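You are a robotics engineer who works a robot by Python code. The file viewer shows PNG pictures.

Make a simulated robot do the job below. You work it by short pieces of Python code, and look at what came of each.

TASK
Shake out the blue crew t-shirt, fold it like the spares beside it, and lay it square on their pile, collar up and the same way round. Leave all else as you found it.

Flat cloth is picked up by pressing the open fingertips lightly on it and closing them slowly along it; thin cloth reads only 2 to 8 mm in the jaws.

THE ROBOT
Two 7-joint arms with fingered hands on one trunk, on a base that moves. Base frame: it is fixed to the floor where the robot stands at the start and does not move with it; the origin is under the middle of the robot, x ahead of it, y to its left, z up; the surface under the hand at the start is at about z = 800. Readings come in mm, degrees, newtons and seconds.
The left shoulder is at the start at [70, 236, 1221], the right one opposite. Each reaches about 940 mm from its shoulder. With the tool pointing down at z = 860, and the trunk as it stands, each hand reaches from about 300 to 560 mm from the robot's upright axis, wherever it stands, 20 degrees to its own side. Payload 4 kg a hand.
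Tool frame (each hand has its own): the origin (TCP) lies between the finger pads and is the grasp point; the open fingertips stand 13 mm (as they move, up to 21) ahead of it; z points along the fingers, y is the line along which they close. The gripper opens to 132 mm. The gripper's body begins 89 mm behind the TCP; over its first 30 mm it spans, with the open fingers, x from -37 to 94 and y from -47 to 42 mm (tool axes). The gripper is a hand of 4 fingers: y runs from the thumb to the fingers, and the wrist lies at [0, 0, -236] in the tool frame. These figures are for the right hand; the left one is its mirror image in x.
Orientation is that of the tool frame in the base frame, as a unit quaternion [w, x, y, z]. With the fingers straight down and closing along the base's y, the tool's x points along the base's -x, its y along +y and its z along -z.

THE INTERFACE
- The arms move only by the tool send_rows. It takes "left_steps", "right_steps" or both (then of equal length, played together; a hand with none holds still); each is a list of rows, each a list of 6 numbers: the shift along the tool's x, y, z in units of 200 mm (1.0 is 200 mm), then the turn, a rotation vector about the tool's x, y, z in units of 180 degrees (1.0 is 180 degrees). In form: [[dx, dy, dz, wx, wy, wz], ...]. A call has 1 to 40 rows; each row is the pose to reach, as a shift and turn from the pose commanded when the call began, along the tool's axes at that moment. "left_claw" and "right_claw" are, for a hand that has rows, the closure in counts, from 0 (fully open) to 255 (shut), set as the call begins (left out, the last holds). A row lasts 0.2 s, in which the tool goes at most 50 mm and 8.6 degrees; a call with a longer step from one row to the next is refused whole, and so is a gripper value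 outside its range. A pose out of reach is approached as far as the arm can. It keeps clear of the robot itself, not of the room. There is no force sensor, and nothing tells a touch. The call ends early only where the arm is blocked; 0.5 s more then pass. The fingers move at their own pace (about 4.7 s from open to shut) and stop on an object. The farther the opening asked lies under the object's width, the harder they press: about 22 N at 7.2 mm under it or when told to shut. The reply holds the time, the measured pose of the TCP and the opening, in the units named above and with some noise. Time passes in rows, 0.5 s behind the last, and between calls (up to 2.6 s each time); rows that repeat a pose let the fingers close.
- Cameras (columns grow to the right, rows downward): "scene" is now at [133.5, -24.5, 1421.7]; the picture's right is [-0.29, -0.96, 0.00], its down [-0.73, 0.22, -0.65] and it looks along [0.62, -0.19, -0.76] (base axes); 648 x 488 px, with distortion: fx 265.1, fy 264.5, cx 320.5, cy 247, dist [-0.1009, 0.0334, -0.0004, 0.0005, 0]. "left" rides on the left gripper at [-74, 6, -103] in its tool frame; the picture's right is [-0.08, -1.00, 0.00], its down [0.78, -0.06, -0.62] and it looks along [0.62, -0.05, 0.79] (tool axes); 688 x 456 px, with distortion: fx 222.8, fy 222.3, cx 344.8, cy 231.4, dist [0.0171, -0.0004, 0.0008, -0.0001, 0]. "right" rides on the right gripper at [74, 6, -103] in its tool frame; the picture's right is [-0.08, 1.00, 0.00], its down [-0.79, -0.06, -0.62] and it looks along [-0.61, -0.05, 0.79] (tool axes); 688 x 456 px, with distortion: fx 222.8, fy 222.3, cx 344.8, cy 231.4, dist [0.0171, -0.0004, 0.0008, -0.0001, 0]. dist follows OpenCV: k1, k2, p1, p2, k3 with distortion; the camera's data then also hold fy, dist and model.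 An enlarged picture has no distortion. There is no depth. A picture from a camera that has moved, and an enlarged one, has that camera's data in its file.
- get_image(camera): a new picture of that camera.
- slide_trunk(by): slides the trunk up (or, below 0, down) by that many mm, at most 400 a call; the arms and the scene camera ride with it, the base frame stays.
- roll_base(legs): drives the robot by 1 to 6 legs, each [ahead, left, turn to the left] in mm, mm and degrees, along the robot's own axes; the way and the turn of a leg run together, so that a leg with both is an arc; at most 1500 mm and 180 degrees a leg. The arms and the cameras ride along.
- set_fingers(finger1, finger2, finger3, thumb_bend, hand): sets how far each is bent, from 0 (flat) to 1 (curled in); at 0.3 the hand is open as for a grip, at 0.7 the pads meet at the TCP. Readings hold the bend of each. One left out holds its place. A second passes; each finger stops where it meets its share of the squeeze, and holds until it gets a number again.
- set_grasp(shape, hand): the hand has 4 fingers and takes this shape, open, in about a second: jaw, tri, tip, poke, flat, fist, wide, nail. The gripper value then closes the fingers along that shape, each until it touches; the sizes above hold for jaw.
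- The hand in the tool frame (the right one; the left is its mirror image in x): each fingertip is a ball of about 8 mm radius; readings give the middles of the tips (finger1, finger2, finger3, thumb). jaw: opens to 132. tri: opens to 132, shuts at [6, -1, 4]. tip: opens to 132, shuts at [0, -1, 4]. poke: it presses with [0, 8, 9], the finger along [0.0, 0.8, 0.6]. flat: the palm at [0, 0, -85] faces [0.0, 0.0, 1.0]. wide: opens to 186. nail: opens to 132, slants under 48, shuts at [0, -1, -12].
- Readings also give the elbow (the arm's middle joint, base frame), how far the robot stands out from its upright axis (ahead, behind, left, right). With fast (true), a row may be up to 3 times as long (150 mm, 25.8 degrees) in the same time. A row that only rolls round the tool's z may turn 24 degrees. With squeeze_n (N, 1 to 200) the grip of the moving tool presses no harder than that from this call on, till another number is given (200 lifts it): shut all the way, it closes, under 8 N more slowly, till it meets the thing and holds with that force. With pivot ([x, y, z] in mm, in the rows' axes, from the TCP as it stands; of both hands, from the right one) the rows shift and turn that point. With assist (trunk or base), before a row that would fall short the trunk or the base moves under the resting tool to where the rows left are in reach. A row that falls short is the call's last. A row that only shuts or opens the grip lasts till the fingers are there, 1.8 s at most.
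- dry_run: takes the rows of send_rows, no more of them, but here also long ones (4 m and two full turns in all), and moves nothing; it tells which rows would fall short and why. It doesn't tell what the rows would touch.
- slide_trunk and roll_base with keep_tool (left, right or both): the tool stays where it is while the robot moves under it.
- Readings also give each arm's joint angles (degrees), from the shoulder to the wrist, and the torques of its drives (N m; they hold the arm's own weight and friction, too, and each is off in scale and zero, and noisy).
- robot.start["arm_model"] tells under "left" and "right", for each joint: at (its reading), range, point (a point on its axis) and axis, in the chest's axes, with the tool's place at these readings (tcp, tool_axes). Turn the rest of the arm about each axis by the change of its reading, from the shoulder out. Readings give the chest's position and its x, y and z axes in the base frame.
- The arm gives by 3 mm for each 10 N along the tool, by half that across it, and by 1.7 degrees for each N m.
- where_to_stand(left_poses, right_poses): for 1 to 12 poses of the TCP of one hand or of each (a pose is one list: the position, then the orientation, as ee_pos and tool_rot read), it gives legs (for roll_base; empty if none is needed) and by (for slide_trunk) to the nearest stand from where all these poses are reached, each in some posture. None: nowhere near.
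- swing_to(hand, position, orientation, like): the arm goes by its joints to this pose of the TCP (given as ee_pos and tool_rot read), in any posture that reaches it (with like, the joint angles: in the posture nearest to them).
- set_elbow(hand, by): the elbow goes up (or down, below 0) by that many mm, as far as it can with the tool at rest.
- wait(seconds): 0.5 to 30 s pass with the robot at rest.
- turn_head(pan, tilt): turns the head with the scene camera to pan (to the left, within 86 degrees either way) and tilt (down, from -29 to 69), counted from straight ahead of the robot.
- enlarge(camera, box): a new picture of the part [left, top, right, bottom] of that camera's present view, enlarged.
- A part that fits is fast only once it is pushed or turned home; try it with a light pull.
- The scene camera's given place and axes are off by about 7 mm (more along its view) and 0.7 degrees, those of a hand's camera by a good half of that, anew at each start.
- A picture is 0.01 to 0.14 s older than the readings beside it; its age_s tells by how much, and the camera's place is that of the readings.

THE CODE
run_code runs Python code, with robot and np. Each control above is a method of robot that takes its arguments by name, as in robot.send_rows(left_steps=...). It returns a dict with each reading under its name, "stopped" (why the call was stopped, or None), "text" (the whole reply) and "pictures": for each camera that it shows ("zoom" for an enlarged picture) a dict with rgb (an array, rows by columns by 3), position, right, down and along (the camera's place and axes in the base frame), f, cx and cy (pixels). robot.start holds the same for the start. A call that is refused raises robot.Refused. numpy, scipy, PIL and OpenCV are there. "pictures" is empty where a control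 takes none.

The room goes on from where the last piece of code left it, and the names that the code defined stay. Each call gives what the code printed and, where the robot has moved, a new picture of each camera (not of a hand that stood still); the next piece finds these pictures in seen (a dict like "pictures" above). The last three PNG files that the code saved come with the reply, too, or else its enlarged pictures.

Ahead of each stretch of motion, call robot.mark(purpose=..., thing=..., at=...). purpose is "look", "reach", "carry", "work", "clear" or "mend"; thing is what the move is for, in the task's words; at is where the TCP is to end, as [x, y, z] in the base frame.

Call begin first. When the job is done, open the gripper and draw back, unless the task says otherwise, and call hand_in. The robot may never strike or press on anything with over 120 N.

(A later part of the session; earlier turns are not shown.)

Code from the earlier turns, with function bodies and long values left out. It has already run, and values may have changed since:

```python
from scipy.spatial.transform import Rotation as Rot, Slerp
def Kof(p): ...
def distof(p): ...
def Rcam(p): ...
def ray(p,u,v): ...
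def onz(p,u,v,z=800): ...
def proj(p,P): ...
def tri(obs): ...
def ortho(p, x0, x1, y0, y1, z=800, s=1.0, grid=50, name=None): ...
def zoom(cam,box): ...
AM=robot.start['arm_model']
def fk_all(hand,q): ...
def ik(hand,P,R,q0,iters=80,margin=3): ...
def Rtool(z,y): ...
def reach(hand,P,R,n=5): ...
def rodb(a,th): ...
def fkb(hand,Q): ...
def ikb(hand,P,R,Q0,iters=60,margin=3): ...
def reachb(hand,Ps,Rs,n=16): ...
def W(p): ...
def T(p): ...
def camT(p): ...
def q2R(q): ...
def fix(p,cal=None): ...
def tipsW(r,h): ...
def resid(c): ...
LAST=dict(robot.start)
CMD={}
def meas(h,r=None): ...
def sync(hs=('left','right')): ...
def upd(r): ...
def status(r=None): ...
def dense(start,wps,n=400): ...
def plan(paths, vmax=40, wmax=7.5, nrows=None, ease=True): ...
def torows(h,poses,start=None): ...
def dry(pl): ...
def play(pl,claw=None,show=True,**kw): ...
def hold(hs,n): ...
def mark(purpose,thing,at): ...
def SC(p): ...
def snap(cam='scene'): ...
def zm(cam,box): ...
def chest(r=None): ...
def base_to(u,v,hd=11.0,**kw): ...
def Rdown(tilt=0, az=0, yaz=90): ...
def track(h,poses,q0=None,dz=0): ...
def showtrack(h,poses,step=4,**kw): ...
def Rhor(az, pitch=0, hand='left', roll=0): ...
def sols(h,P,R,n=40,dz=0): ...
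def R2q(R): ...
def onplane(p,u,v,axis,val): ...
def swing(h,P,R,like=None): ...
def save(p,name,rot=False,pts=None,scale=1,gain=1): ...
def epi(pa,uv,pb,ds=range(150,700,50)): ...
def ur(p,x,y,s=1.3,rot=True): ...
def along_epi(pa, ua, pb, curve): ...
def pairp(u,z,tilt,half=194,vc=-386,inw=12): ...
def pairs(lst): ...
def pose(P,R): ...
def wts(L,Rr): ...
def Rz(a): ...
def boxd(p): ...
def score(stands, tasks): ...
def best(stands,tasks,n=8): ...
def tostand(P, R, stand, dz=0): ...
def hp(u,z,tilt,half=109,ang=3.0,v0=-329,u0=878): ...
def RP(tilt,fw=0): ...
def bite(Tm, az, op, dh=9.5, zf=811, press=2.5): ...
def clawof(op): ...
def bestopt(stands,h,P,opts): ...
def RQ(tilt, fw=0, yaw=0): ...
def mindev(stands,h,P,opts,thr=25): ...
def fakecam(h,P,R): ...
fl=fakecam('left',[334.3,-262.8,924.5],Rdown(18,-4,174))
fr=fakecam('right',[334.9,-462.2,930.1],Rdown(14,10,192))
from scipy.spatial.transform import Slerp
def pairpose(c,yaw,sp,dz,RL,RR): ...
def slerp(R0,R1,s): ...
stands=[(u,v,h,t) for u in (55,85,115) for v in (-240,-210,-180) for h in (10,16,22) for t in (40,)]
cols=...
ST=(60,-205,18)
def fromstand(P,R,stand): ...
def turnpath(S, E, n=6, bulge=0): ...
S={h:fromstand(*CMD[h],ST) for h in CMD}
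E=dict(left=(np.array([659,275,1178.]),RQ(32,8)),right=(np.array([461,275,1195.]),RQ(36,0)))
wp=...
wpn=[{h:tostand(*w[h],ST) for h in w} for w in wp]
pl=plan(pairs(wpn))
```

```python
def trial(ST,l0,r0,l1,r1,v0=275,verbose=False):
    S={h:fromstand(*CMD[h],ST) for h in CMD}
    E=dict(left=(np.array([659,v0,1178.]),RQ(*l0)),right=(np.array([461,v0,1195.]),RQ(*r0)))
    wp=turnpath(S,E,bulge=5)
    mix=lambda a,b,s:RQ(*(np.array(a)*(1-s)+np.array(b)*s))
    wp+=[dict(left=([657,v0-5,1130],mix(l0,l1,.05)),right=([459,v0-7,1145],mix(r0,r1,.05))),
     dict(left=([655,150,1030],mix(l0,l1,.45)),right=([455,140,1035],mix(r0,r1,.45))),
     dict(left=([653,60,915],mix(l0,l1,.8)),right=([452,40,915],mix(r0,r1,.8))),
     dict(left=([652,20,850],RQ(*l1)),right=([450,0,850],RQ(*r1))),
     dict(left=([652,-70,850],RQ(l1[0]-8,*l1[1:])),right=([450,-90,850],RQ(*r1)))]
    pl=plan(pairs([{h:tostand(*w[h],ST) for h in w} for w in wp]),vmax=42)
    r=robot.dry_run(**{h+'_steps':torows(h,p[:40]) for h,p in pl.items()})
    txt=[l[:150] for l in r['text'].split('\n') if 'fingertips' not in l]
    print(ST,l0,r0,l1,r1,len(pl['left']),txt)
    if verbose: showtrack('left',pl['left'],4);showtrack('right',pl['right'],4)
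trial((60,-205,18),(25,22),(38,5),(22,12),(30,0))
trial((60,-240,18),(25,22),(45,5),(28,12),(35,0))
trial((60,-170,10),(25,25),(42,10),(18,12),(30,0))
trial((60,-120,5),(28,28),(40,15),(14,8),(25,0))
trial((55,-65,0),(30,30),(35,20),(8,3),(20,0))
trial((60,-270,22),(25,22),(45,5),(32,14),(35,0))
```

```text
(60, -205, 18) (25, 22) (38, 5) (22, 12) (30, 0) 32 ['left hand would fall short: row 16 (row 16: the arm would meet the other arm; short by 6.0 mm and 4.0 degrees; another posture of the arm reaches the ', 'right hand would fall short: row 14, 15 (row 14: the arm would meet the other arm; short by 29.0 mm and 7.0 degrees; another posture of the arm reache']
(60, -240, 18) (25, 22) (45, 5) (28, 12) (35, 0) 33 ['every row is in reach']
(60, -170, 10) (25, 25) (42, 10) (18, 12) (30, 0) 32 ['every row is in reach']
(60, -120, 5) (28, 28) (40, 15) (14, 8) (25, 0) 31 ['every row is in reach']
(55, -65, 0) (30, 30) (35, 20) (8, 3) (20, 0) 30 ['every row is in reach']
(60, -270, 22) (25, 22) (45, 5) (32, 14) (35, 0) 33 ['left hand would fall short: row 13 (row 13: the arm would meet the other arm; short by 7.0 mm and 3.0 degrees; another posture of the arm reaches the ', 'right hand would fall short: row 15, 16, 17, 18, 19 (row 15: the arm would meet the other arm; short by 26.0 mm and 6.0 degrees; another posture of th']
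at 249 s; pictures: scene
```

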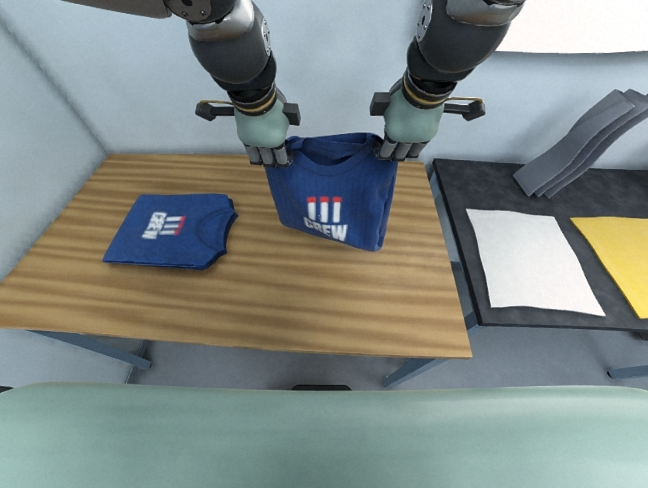

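```python
def segd(a,b,c,d):
    t=np.linspace(0,1,25)[:,None];A=a+(b-a)*t;B=c+(d-c)*t
    return np.linalg.norm(A[:,None]-B[None],axis=2).min()
def evalpl(pl):
    o={h:track(h,pl[h]) for h in pl};C,RC=chest();D=[];M={h:[] for h in pl}
    for i in range(len(pl['left'])):
        pts={}
        for h in pl:
            f=fk_all(h,o[h][i][0]);pts[h]=[np.array(x) for x in (f[2][1],f[2][3],f[2][5],f[0])]
            lo,hi=np.array(AM[h]['range']).T;M[h].append(np.minimum(o[h][i][0]-lo,hi-o[h][i][0]).min())
        D.append(min(segd(pts['left'][a],pts['left'][a+1],pts['right'][b],pts['right'][b+1]) for a in range(3) for b in range(3)))
    return round(min(D)),int(np.argmin(D)),{h:(round(min(M[h])),int(np.argmin(M[h])),round(max(e[1] for e in o[h]),1)) for h in pl}
def mkpl(ST,l0,r0,l1,r1,v0=275):
    S={h:fromstand(*CMD[h],ST) for h in CMD}
    E=dict(left=(np.array([659,v0,1178.]),RQ(*l0)),right=(np.array([461,v0,1195.]),RQ(*r0)))
    wp=turnpath(S,E,bulge=5)
    mix=lambda a,b,s:RQ(*(np.array(a)*(1-s)+np.array(b)*s))
    wp+=[dict(left=([657,v0-5,1130],mix(l0,l1,.05)),right=([459,v0-7,1145],mix(r0,r1,.05))),
     dict(left=([655,150,1030],mix(l0,l1,.45)),right=([455,140,1035],mix(r0,r1,.45))),
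     dict(left=([653,60,915],mix(l0,l1,.8)),right=([452,40,915],mix(r0,r1,.8))),
     dict(left=([652,20,850],RQ(*l1)),right=([450,0,850],RQ(*r1))),
     dict(left=([652,-70,850],RQ(l1[0]-8,*l1[1:])),right=([450,-90,850],RQ(*r1)))]
    return plan(pairs([{h:tostand(*w[h],ST) for h in w} for w in wp]),vmax=42)
for a in [((60,-205,18),(25,22),(38,5),(22,12),(30,0)),((60,-240,18),(25,22),(45,5),(28,12),(35,0)),((60,-170,10),(25,25),(42,10),(18,12),(30,0)),
          ((60,-120,5),(28,28),(40,15),(14,8),(25,0)),((55,-65,0),(30,30),(35,20),(8,3),(20,0)),((60,-190,10),(20,25),(48,10),(24,14),(32,0)),((60,-200,12),(18,22),(48,10),(26,16),(32,0)),((60,-170,10),(18,22),(44,12),(24,16),(30,0))]:
    print(a,evalpl(mkpl(*a)))
```

```text
((60, -205, 18), (25, 22), (38, 5), (22, 12), (30, 0)) (67, 16, {'left': (3, 13, np.float64(0.1)), 'right': (3, 8, np.float64(0.2))})
((60, -240, 18), (25, 22), (45, 5), (28, 12), (35, 0)) (84, 17, {'left': (3, 12, np.float64(0.2)), 'right': (4, 7, np.float64(0.2))})
((60, -170, 10), (25, 25), (42, 10), (18, 12), (30, 0)) (100, 16, {'left': (3, 16, np.float64(0.0)), 'right': (6, 6, np.float64(0.2))})
((60, -120, 5), (28, 28), (40, 15), (14, 8), (25, 0)) (104, 16, {'left': (3, 17, np.float64(0.0)), 'right': (7, 16, np.float64(0.2))})
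((55, -65, 0), (30, 30), (35, 20), (8, 3), (20, 0)) (106, 15, {'left': (5, 16, np.float64(0.0)), 'right': (7, 15, np.float64(0.2))})
((60, -190, 10), (20, 25), (48, 10), (24, 14), (32, 0)) (127, 16, {'left': (3, 17, np.float64(0.1)), 'right': (6, 6, np.float64(0.3))})
((60, -200, 12), (18, 22), (48, 10), (26, 16), (32, 0)) (131, 16, {'left': (3, 16, np.float64(0.0)), 'right': (6, 6, np.float64(0.3))})
((60, -170, 10), (18, 22), (44, 12), (24, 16), (30, 0)) (128, 16, {'left': (3, 17, np.float64(0.0)), 'right': (7, 6, np.float64(0.2))})
at 249 s; pictures: none, as the robot has not moved
```

```python
ST=(60,-185,10)
mark('carry','folded blue crew t-shirt',fromstand(*CMD['left'],ST)[0])
base_to(60,-185,21)
pp=zm('scene',[130,130,430,330]); save(pp,'s.png',scale=1.5)
```

```text
t 251.5 stopped None base [97.0, -173.4, 21.3] chestT [  65.1 -187.8 1258.9]
left P [ 578.8  -12.3 1159. ] cmd [ 578.8  -12.3 1159. ] z [0.47, 0.03, -0.88] y [-0.88, -0.01, -0.47] open 6.6 q [134.5, 27.4, -108.4, 118.3, -70.6, 7.6, -8.0]
right P [ 604.4 -209.6 1174.8] cmd [ 604.4 -209.6 1174.8] z [0.46, 0.1, -0.88] y [-0.86, -0.2, -0.47] open 3.3 q [139.8, 30.5, -111.5, 120.8, -70.7, 10.9, -3.6]
at 252 s; pictures: scene, right, left, s.png
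```

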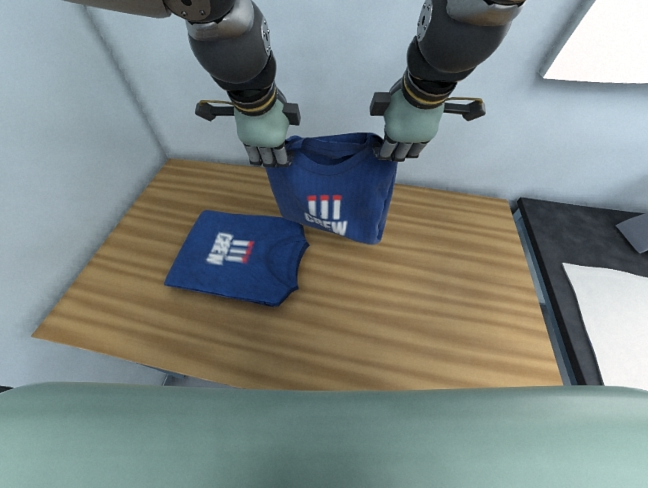

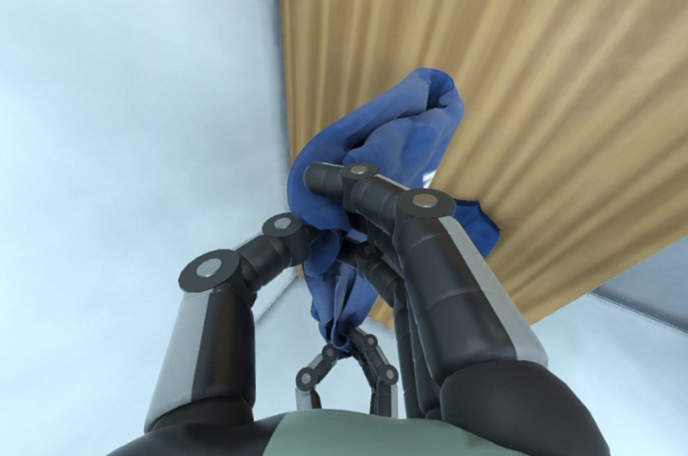

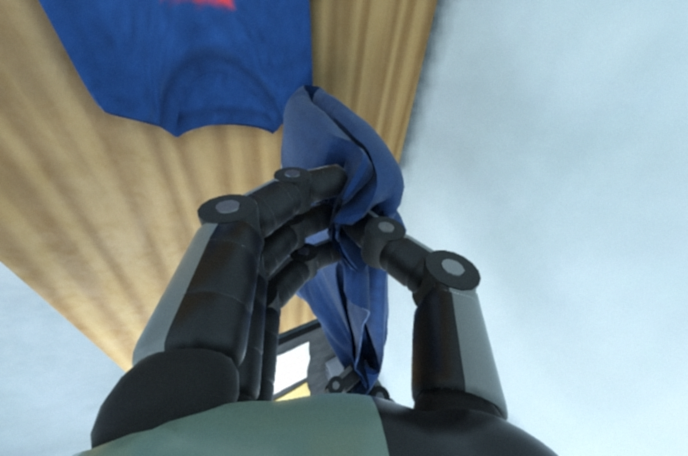

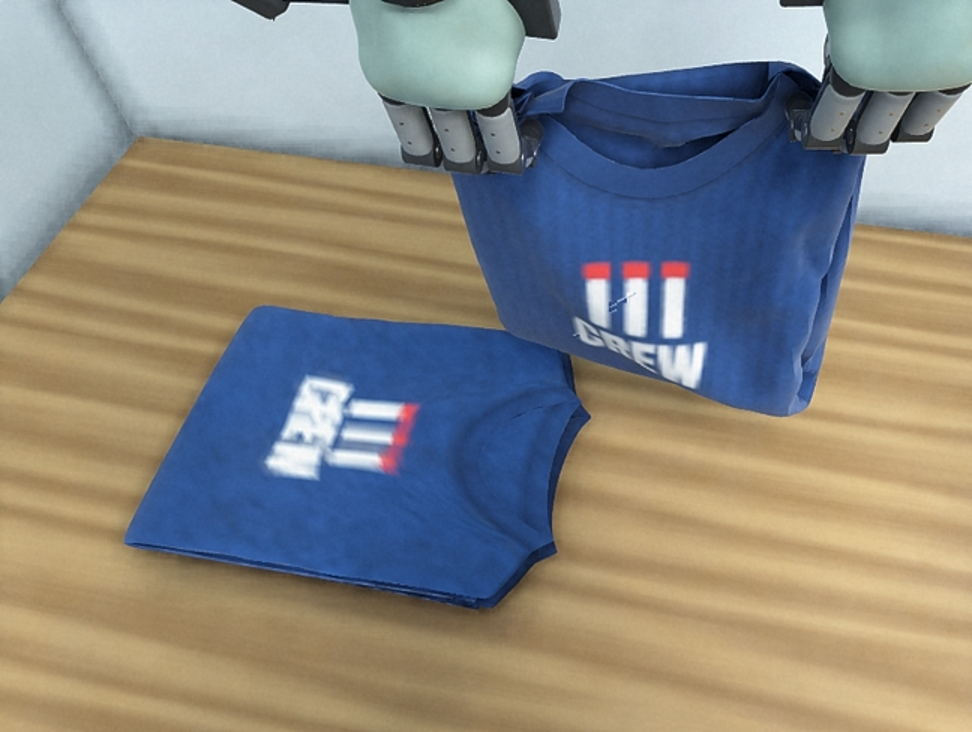

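```python
pile0=zm('scene',[150,190,330,325])
ortho(pile0,380,730,-100,360,z=822,s=2,name='o.png');
pl0=snap('left');ortho(pl0,380,730,-100,360,z=822,s=2,name='o2.png');
S={h:CMD[h] for h in CMD}
E=dict(left=(np.array([655,298,1180.]),RQ(22,22,8)),right=(np.array([463,248,1197.]),RQ(40,8,8)))
wp=turnpath(S,E,bulge=5)
rest=[dict(left=([655,290,1130],RQ(22,22,8)),right=([461,245,1145],RQ(40,8,8))),
     dict(left=([655,155,1030],RQ(23,18,3)),right=([455,135,1035],RQ(36,4,3))),
     dict(left=([653,60,915],RQ(24,15)),right=([452,40,915],RQ(33))),
     dict(left=([652,20,850],RQ(24,14)),right=([450,0,850],RQ(32))),
     dict(left=([652,-70,850],RQ(16,14)),right=([450,-90,850],RQ(32)))]
pl=plan(pairs(wp+rest),vmax=42);print(evalpl(pl));d=dry(pl)
showtrack('left',pl['left']);showtrack('right',pl['right'])
```

```text
(119, 15, {'left': (3, 14, np.float64(0.0)), 'right': (6, 6, np.float64(0.0))})
every row is in reach
left fingertips at the last pose, as now bent (base frame): [[675.0, 66.0, 854.0], [653.0, 68.0, 849.0], [632.0, 57.0, 843.0], [656.0, 48.0, 847.0]]
right fingertips at the last pose, as now bent (base frame): [[438.0, -13.0, 845.0], [458.0, 4.0, 848.0], [482.0, 1.0, 846.0], [461.0, -14.0, 840.0]]
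0 [ 581.4   -2.9 1159.9] [ 134.1   28.4 -109.3  116.5  -70.2    8.8  -12.9] err 0.0 0.0 elbow [ 298.4  234.6 1473.7]
4 [ 608.4   88.6 1168.4] [ 135.3   31.8 -118.   100.2  -72.2   22.5  -56.2] err 0.0 0.0 elbow [ 286.5  253.4 1468.5]
8 [ 633.1  171.6 1175. ] [ 136.5   25.2 -130.3   83.6  -75.6   30.3  -95.4] err 0.0 0.0 elbow [ 301.7  222.5 1480. ]
12 [ 650.   243.6 1178.6] [ 138.2   22.4 -140.3   79.9  -72.5   26.6 -122.8] err 0.0 0.0 elbow [ 303.2  210.2 1487.4]
16 [ 655.   295.2 1157.8] [ 139.6   28.5 -144.    88.8  -65.9   11.7 -137.6] err 0.0 0.0 elbow [ 283.   242.6 1481.2]
20 [ 655.   174.4 1045.2] [ 127.6   18.1 -138.4   95.5  -64.4    5.3 -121.3] err 0.0 0.0 elbow [ 350.8  192.1 1445.5]
24 [653.1  65.3 922.5] [ 112.1    2.4 -136.5   88.1  -63.6    1.7 -111.3] err 0.0 0.0 elbow [ 416.5  107.3 1368.5]
28 [652.  -51.3 850. ] [ 101.3   -8.8 -133.4   75.7  -61.5    3.2 -106.8] err 0.0 0.0 elbow [ 434.8   40.4 1304.2]
29 [652. -70. 850.] [ 100.9  -10.1 -132.4   74.5  -61.3    3.8 -106.3] err 0.0 0.0 elbow [ 434.6   32.6 1301.9]
max err 0.022936965657028126 0.0041482072140848454
0 [ 600.3 -200.9 1175.7] [ 139.2   28.3 -111.2  118.5  -71.2   12.8   -1.6] err 0.0 0.0 elbow [ 410.3 -505.9 1493.7]
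4 [ 557.2 -103.5 1184.5] [ 135.    10.1 -105.7   97.4  -76.8   32.3   19.8] err 0.0 0.0 elbow [ 425.  -393.9 1498.5]
8 [ 515.7   11.3 1191.5] [127.7  -1.2 -98.4  78.8 -77.   40.7  44. ] err 0.0 0.0 elbow [ 437.8 -320.9 1467.3]
12 [ 482.2  137.2 1195.3] [117.7  -7.3 -86.7  72.7 -68.6  28.5  76.4] err 0.0 0.0 elbow [ 454.8 -281.  1418.6]
16 [ 461.8  247.  1174.1] [108.8 -14.7 -83.2  72.6 -57.4   5.2 100.2] err 0.0 0.0 elbow [ 455.6 -236.8 1368. ]
20 [ 455.7  152.3 1051.5] [ 97.2  -1.  -89.4  96.  -55.4  -6.6 105.1] err 0.0 0.0 elbow [ 503.8 -310.7 1302.6]
24 [452.2  45.3 922.7] [ 85.9  13.5 -99.  108.9 -48.8 -14.5  98.9] err 0.0 0.0 elbow [ 518.8 -397.5 1229.2]
28 [450.  -71.3 850. ] [  80.    31.2 -107.4  118.8  -40.1  -18.8   85.4] err 0.0 0.0 elbow [ 500.  -505.8 1195.6]
29 [450. -90. 850.] [  80.2   34.5 -108.   120.8  -39.6  -18.6   83.7] err 0.0 0.0 elbow [ 494.1 -524.9 1197.7]
max err 0.0203303692041634 0.0031231675228671307
at 254 s; pictures: scene, o.png, o2.png
```

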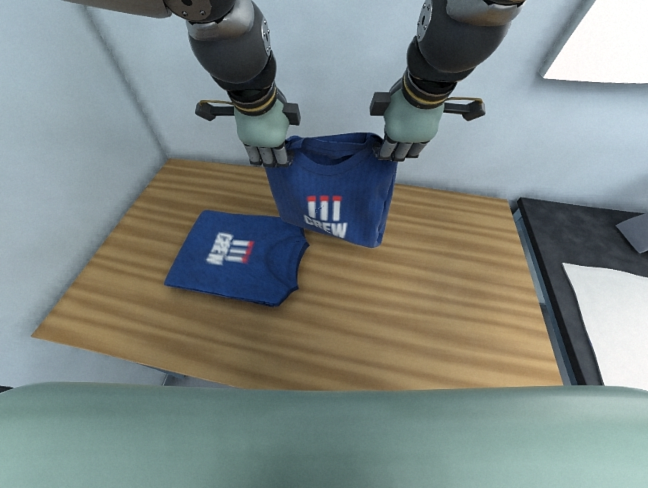

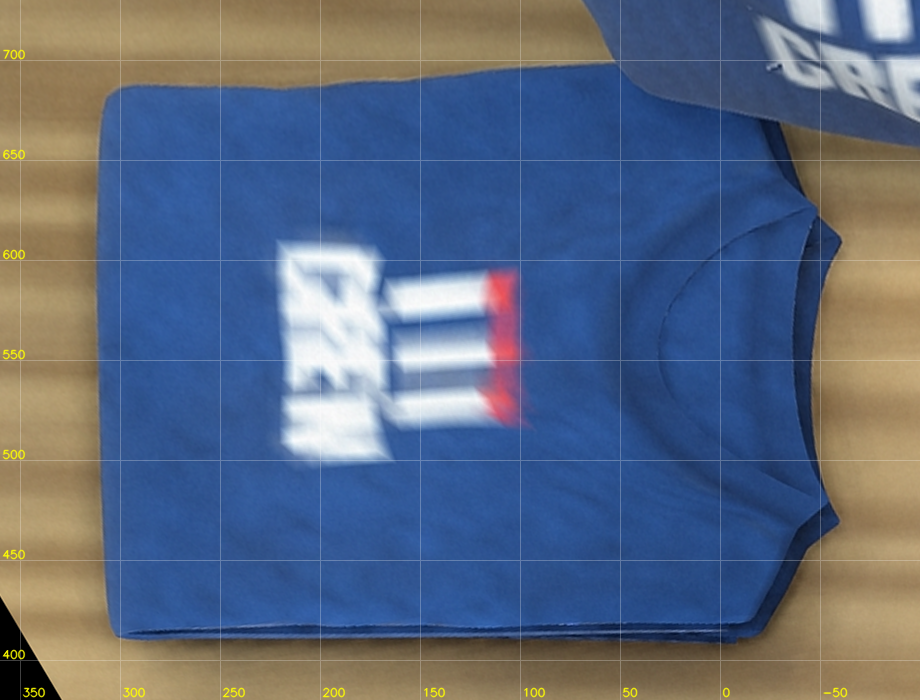

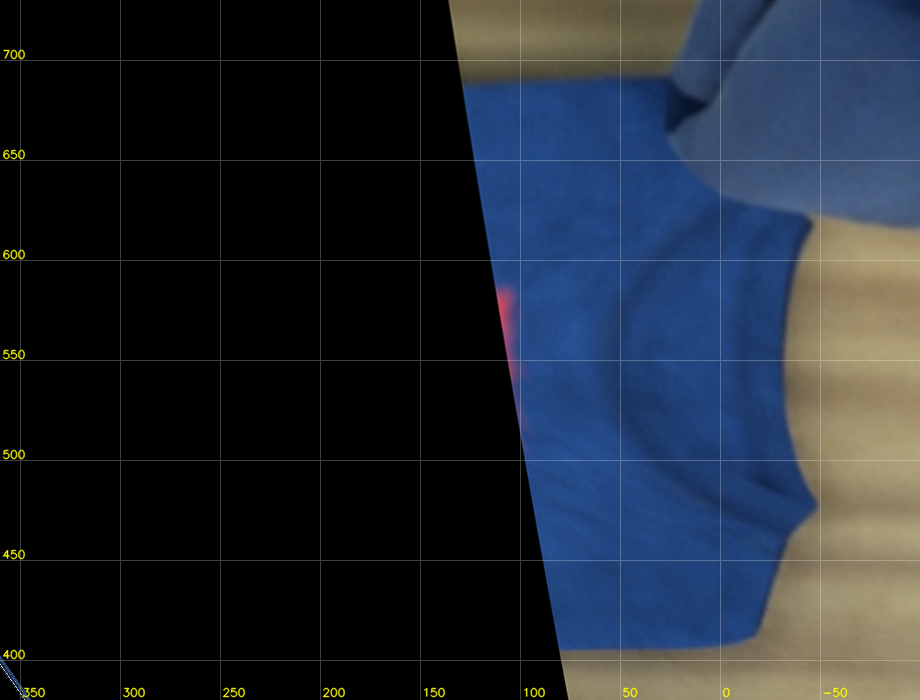

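```python
pl=plan(pairs(wp),vmax=32,wmax=6.5);d=dry(pl)
if 'every row is in reach' in d['text']:
    mark('carry','folded blue crew t-shirt',E['left'][0])
    play(pl)
    ps=zm('scene',[90,60,350,320]); save(ps,'s.png',scale=1.5)
```

```text
every row is in reach
left fingertips at the last pose, as now bent (base frame): [[606.0, 429.0, 1188.0], [584.0, 429.0, 1181.0], [564.0, 417.0, 1171.0], [589.0, 410.0, 1177.0]]
right fingertips at the last pose, as now bent (base frame): [[387.0, 320.0, 1189.0], [405.0, 339.0, 1196.0], [430.0, 336.0, 1196.0], [411.0, 321.0, 1186.0]]
t 258.5 stopped None base [96.9, -173.6, 21.2] chestT [  64.4 -185.7 1258.1]
left P [ 654.1  298.6 1180.2] cmd [ 655.  298. 1180.] z [0.32, 0.4, -0.86] y [-0.13, 0.92, 0.37] open 5.5 q [139.7, 30.3, -139.1, 86.8, -71.6, 11.4, -140.9]
right P [ 462.9  248.3 1197. ] cmd [ 463.  248. 1197.] z [0.05, 0.65, -0.76] y [-0.11, 0.76, 0.64] open 1.5 q [114.4, -14.6, -85.5, 72.3, -55.2, 10.2, 103.6]
at 259 s; pictures: scene, right, left, s.png
```

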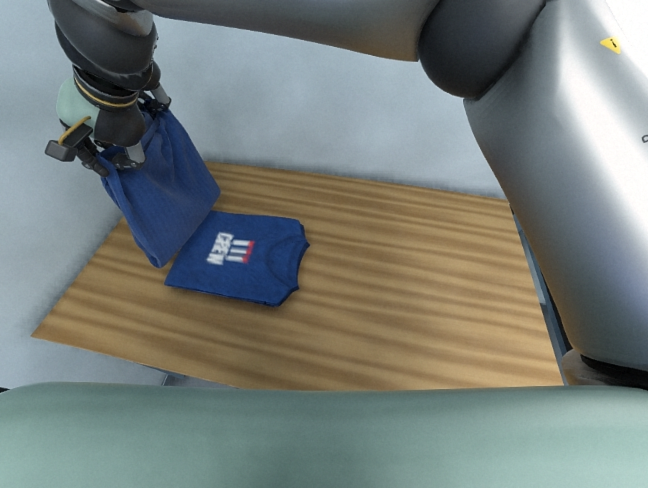

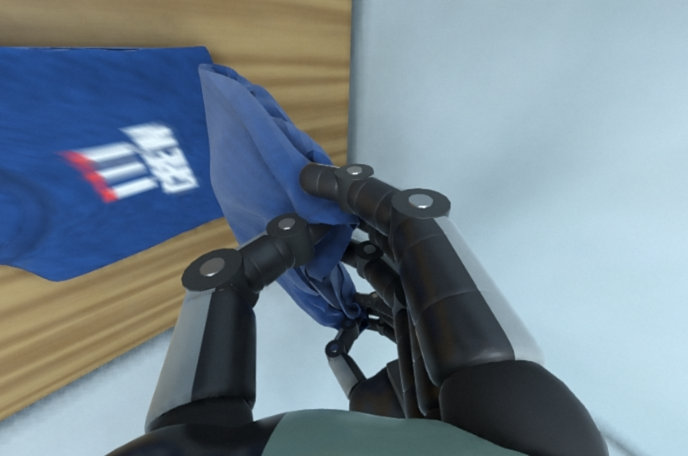

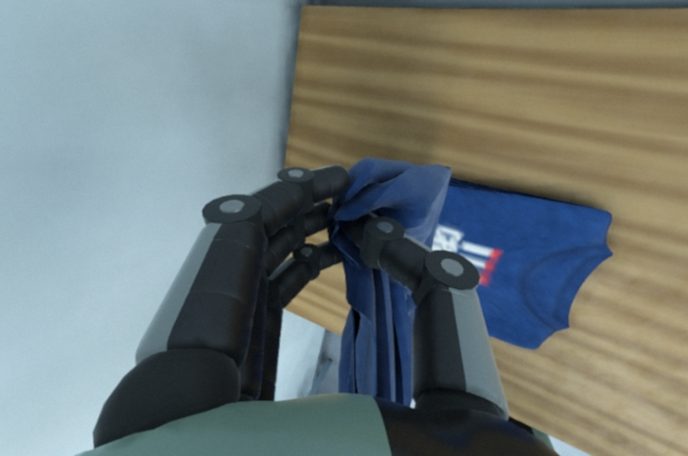

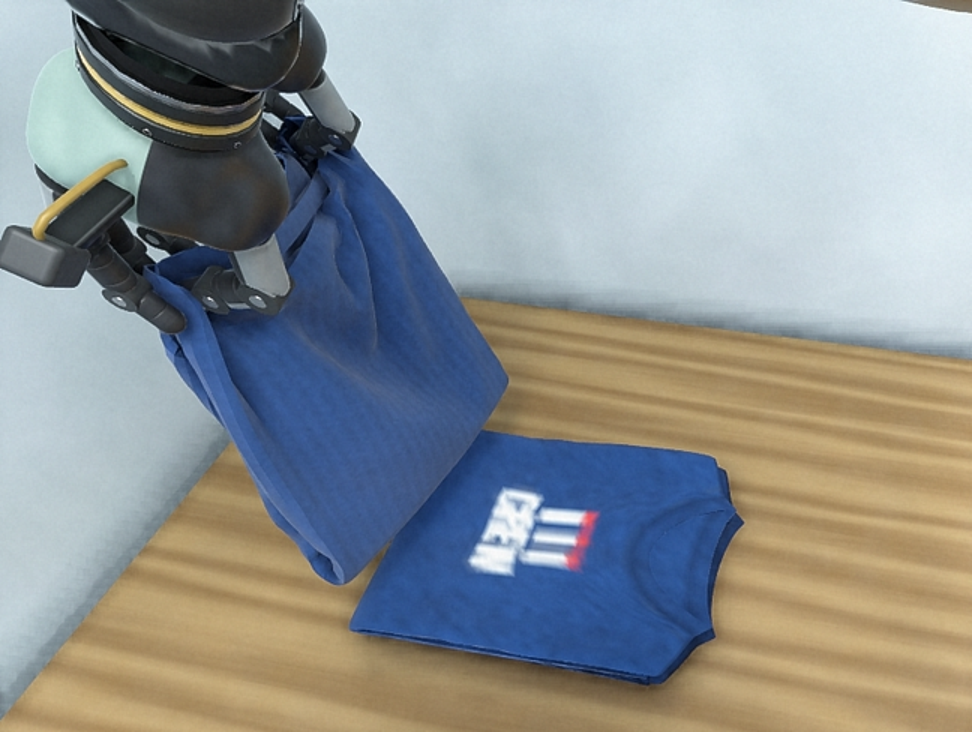

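```python
ps=zm('scene',[70,90,270,290]); save(ps,'s.png',gain=1.2,scale=1.5)
pL=zm('left',[290,130,520,400]); save(pL,'l.png',gain=1.5,scale=1.4)
pR=zm('right',[170,40,420,350]); save(pR,'r.png',gain=1.3,scale=1.4)
print(LAST['right_fingertips'],LAST['left_fingertips'])
```

```text
[[22.3, -10.1, 0.2], [0.2, 7.1, 6.6], [-23.0, -2.2, 2.9], [0.2, -12.4, 1.0]] [[-21.9, 6.1, 4.8], [0.2, 10.6, 6.1], [22.7, 0.7, 1.7], [0.8, -7.9, 1.3]]
at 260 s; pictures: s.png, l.png, r.png
```

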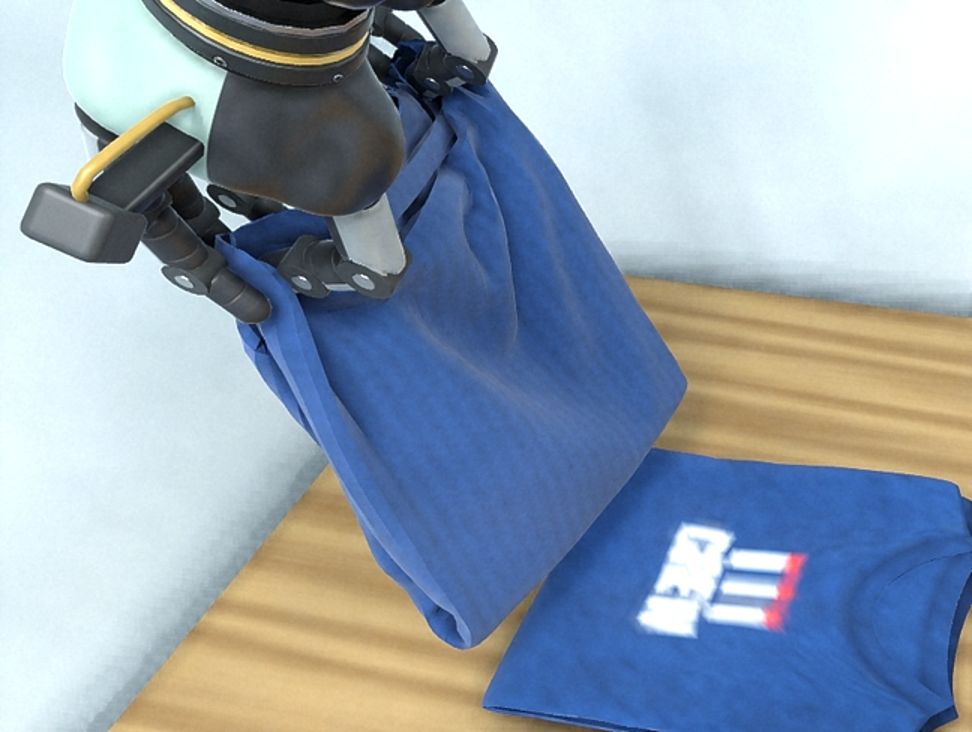

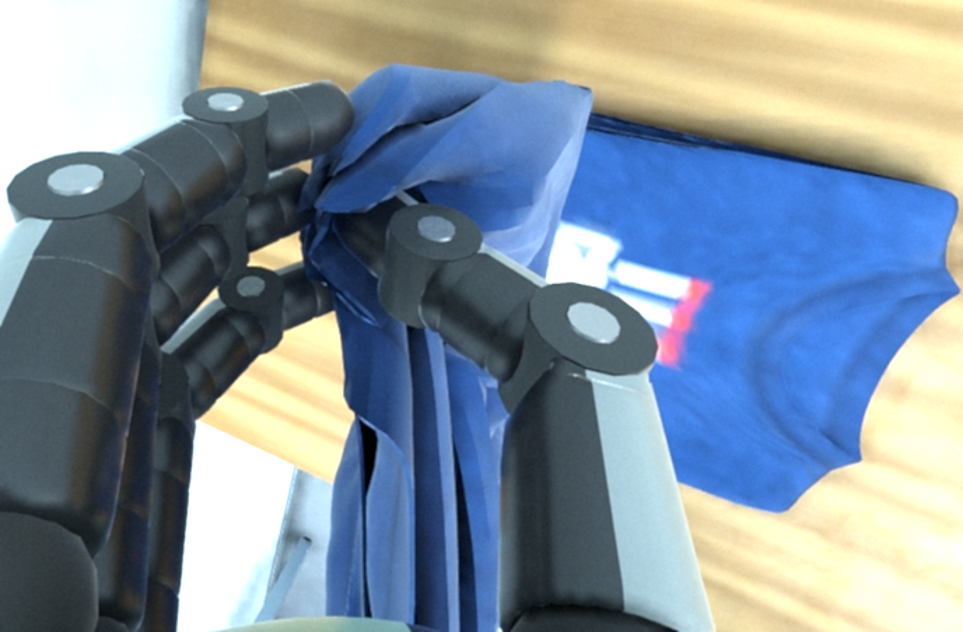

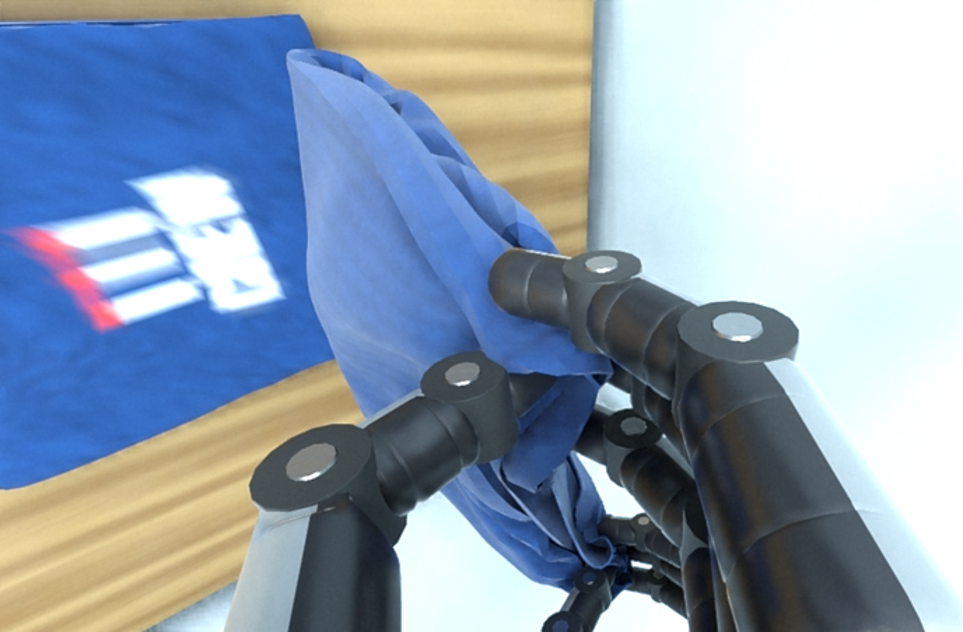

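```python
print('far',tri([(ps,686/1.5,385/1.5),(pL,590/1.4,88/1.4)]))
print('near',tri([(ps,467/1.5,647/1.5),(pR,290/1.4,52/1.4)]))
print('pile near fold',onz(ps,484/1.5,706/1.5,818),onz(pR,300/1.4,16/1.4,815),tri([(ps,484/1.5,706/1.5),(pR,300/1.4,16/1.4)]))
print('pile far shoulder',onz(ps,955/1.5,484/1.5,820),onz(pL,955/1.4,195/1.4,820),tri([(ps,955/1.5,484/1.5),(pL,955/1.4,195/1.4)]))
print('pile far edge',onz(pL,600/1.4,128/1.4,820),onz(pL,750/1.4,150/1.4,820))
```

```text
far (array([706.8, 235.5, 889.9]), array([0.6, 0.6]))
near (array([415.5, 265. , 918.1]), array([1.6, 1.6]))
pile near fold [413.9 303.5 818. ] [402.6 304.2 815. ] (array([405.7, 297.3, 830.6]), array([4.6, 4.6]))
pile far shoulder [696.1  -6.1 820. ] [690.5 -14.2 820. ] (array([690. ,  -8.6, 828.5]), array([0.8, 0.8]))
pile far edge [681.3 213.8 820. ] [689.9 110.  820. ]
at 260 s; pictures: none, as the robot has not moved
```

```python
wp=[dict(left=([641,362,1138],RQ(22,22,15)),right=([456,286,1140],RQ(40,8,14)))]
rest=[dict(left=([643,345,1105],RQ(22,22,14)),right=([456,280,1100],RQ(40,8,13))),
     dict(left=([650,175,1035],RQ(23,18,4)),right=([455,160,1030],RQ(37,4,4))),
     dict(left=([652,60,925],RQ(24,15)),right=([452,65,915],RQ(35))),
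     dict(left=([652,15,850],RQ(24,14)),right=([450,25,850],RQ(34)))]
pl=plan(pairs(wp+rest),vmax=42);print(evalpl(pl));d=dry(pl)
pl=plan(pairs(wp),vmax=18,wmax=4);print(len(pl['left']));d2=dry(pl)
if 'every row is in reach' in d['text'] and 'every row is in reach' in d2['text']:
    mark('carry','folded blue crew t-shirt',wp[0]['left'][0])
    play(pl)
    ps=zm('scene',[70,130,270,310]); save(ps,'s.png',gain=1.2,scale=1.5)
    pL=zm('left',[290,100,540,330]); save(pL,'l.png',gain=1.5,scale=1.4)
    pR=zm('right',[130,10,400,280]); save(pR,'r.png',gain=1.3,scale=1.4)
```

```text
(127, 0, {'left': (4, 2, np.float64(0.0)), 'right': (3, 2, np.float64(1.5))})
every row is in reach
left fingertips at the last pose, as now bent (base frame): [[659.0, 148.0, 855.0], [637.0, 152.0, 850.0], [615.0, 139.0, 844.0], [639.0, 132.0, 847.0]]
right fingertips at the last pose, as now bent (base frame): [[416.0, 98.0, 845.0], [435.0, 120.0, 848.0], [460.0, 114.0, 846.0], [439.0, 101.0, 843.0]]
6
every row is in reach
left fingertips at the last pose, as now bent (base frame): [[579.0, 491.0, 1146.0], [556.0, 489.0, 1138.0], [539.0, 473.0, 1129.0], [563.0, 471.0, 1135.0]]
right fingertips at the last pose, as now bent (base frame): [[375.0, 352.0, 1131.0], [390.0, 376.0, 1140.0], [415.0, 375.0, 1139.0], [397.0, 359.0, 1132.0]]
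t 261.5 stopped None base [96.9, -173.6, 21.2] chestT [  64.6 -185.4 1258.4]
left P [ 640.8  362.9 1138.2] cmd [ 641.  362. 1138.] z [0.27, 0.43, -0.86] y [-0.24, 0.9, 0.37] open 5.3 q [134.9, 36.2, -139.5, 84.2, -72.4, 5.7, -140.9]
right P [ 455.6  285.5 1140. ] cmd [ 456.  286. 1140.] z [-0.02, 0.65, -0.76] y [-0.19, 0.74, 0.64] open 1.5 q [108.9, -20.7, -90.3, 64.4, -49.6, 11.9, 95.2]
at 262 s; pictures: scene, right, left, s.png, l.png, r.png
```

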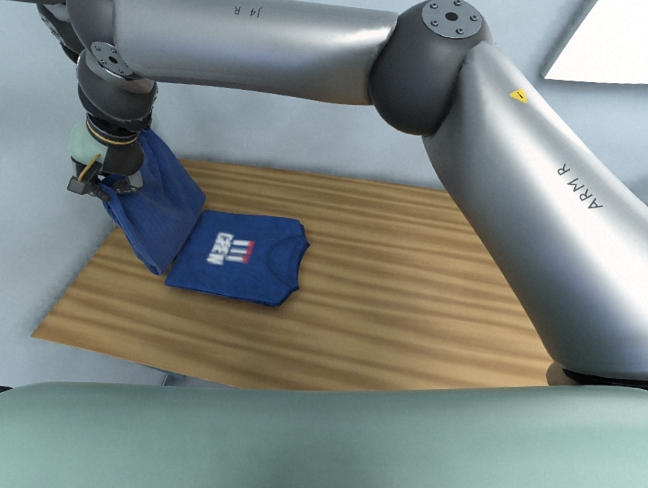

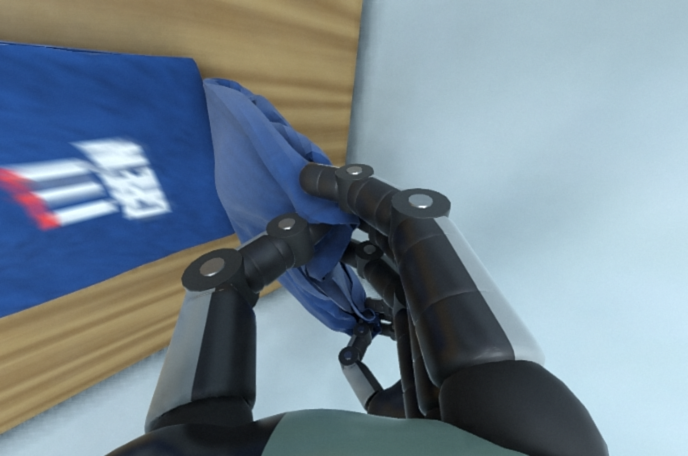

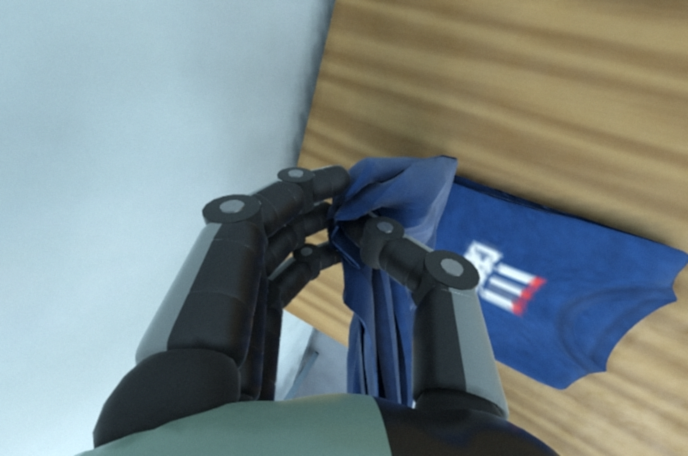

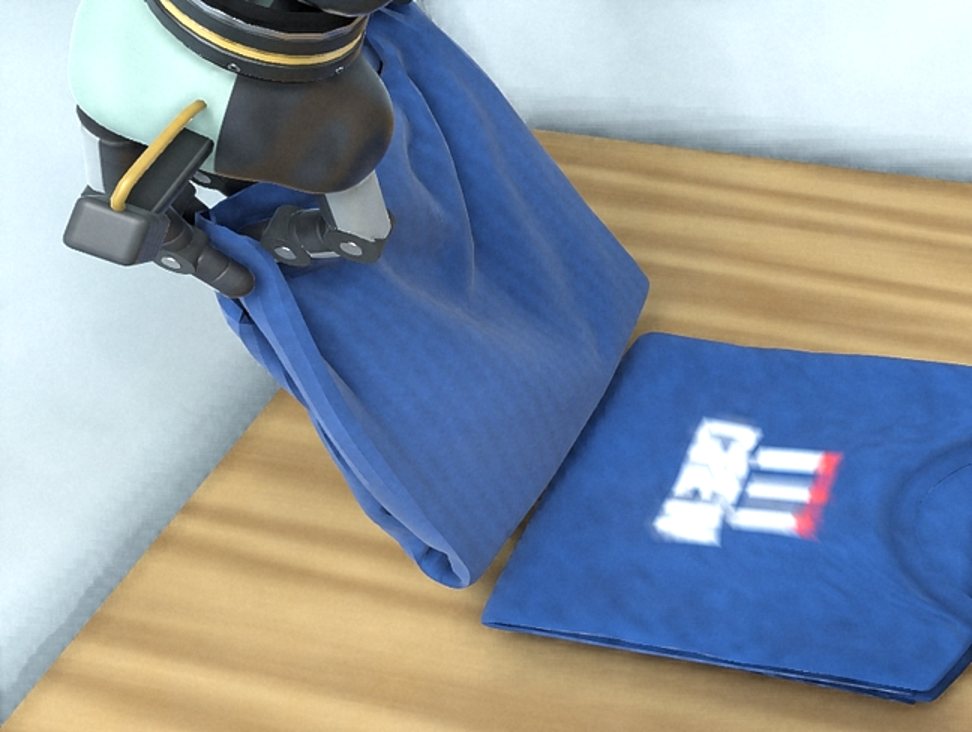

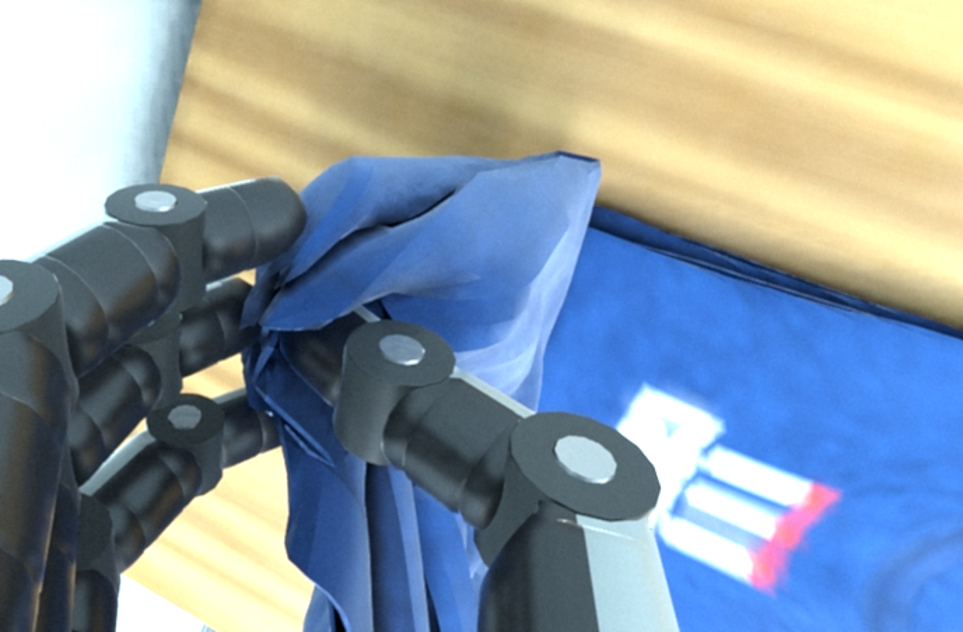

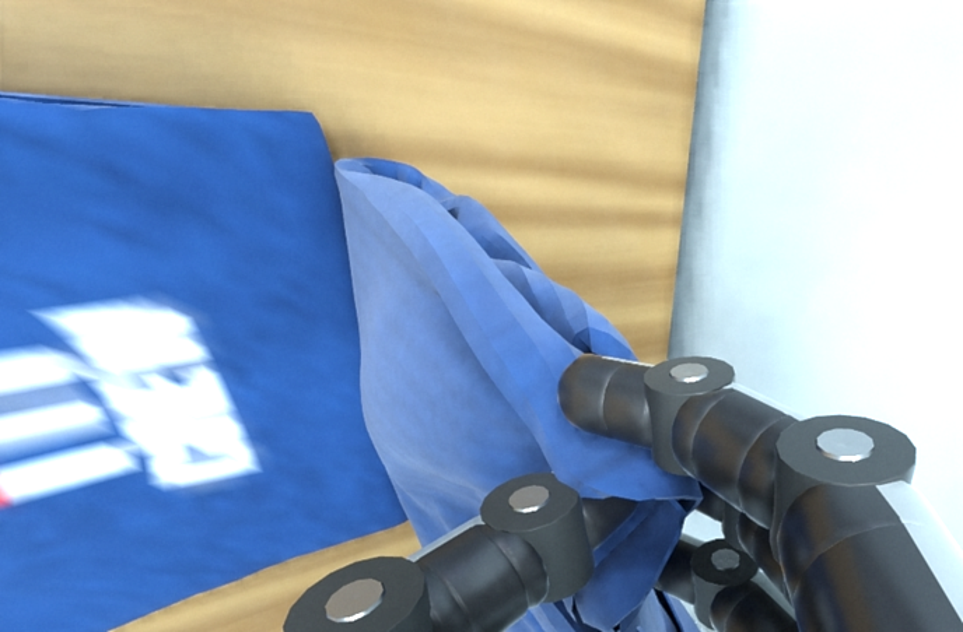

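```python
print('far',tri([(ps,648/1.5,285/1.5),(pL,598/1.4,162/1.4)]))
print('near',tri([(ps,468/1.5,586/1.5),(pR,337/1.4,162/1.4)]))
print('pile near fold',onz(ps,483/1.5,622/1.5,820),onz(pR,313/1.4,114/1.4,820),tri([(ps,483/1.5,622/1.5),(pR,313/1.4,114/1.4)]))
print('pile far edge',onz(pL,600/1.4,230/1.4,822),onz(pL,900/1.4,320/1.4,822),onz(ps,650/1.5,333/1.5,822))
```

```text
far (array([713.8, 304.2, 848.3]), array([0.1, 0.1]))
near (array([421.2, 298.7, 857.4]), array([1.4, 1.4]))
pile near fold [413.1 302.1 820. ] [402.6 302.  820. ] (array([405.9, 297.3, 830.1]), array([4.4, 4.4]))
pile far edge [679.7 283.5 822. ] [688.  120.6 822. ] [684.5 299.2 822. ]
at 262 s; pictures: none, as the robot has not moved
```

```python
wp=[dict(left=([622,363,1130],RQ(22,22,15)),right=([437,288,1127],RQ(43,8,14))),
    dict(left=([622,350,1114],RQ(22,22,14)),right=([436,283,1107],RQ(43,8,13)))]
wp2=[dict(left=([628,285,1117],RQ(22,21,10)),right=([436,245,1100],RQ(42,7,9))),
    dict(left=([633,210,1101],RQ(23,20,6)),right=([437,200,1086],RQ(41,6,6))),
    dict(left=([640,123,1043],RQ(24,18,2)),right=([442,127,1034],RQ(40,4,2)))]
pa=plan(pairs(wp),vmax=11,wmax=4);keep=dict(CMD);CMD.update({h:pa[h][-1] for h in pa});pb=plan(pairs(wp2),vmax=26,wmax=4);CMD.update(keep)
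pl={h:pa[h]+pb[h] for h in pa};print(len(pa['left']),len(pl['left']),evalpl(pl));d=dry(pl)
if 'every row is in reach' in d['text']:
    mark('carry','folded blue crew t-shirt',wp2[-1]['left'][0])
    play(pl)
    ps=zm('scene',[120,140,340,320]); save(ps,'s.png',gain=1.2,scale=1.5)
    pL=zm('left',[200,60,540,330]); save(pL,'l.png',gain=1.3,scale=1.4)
    pR=zm('right',[200,10,560,300]); save(pR,'r.png',gain=1.2,scale=1.4)
```

```text
6 17 (143, 0, {'left': (7, 2, np.float64(0.2)), 'right': (3, 0, np.float64(1.1))})
every row is in reach
left fingertips at the last pose, as now bent (base frame): [[626.0, 252.0, 1049.0], [603.0, 256.0, 1043.0], [583.0, 242.0, 1036.0], [607.0, 236.0, 1040.0]]
right fingertips at the last pose, as now bent (base frame): [[389.0, 197.0, 1027.0], [408.0, 218.0, 1033.0], [433.0, 212.0, 1031.0], [412.0, 200.0, 1026.0]]
t 266.3 stopped None base [96.9, -173.6, 21.2] chestT [  64.8 -187.1 1259.8]
left P [ 639.4  123.1 1044.3] cmd [ 640.  123. 1043.] z [0.3, 0.39, -0.87] y [-0.03, 0.92, 0.4] open 5.3 q [124.3, 17.1, -128.5, 99.1, -73.2, 2.0, -117.1]
right P [ 441.6  125.8 1034. ] cmd [ 442.  127. 1034.] z [0.05, 0.64, -0.77] y [-0.03, 0.77, 0.64] open 1.1 q [98.2, 4.4, -94.9, 106.6, -47.6, -11.6, 110.0]
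at 267 s; pictures: scene, right, left, s.png, l.png, r.png
```

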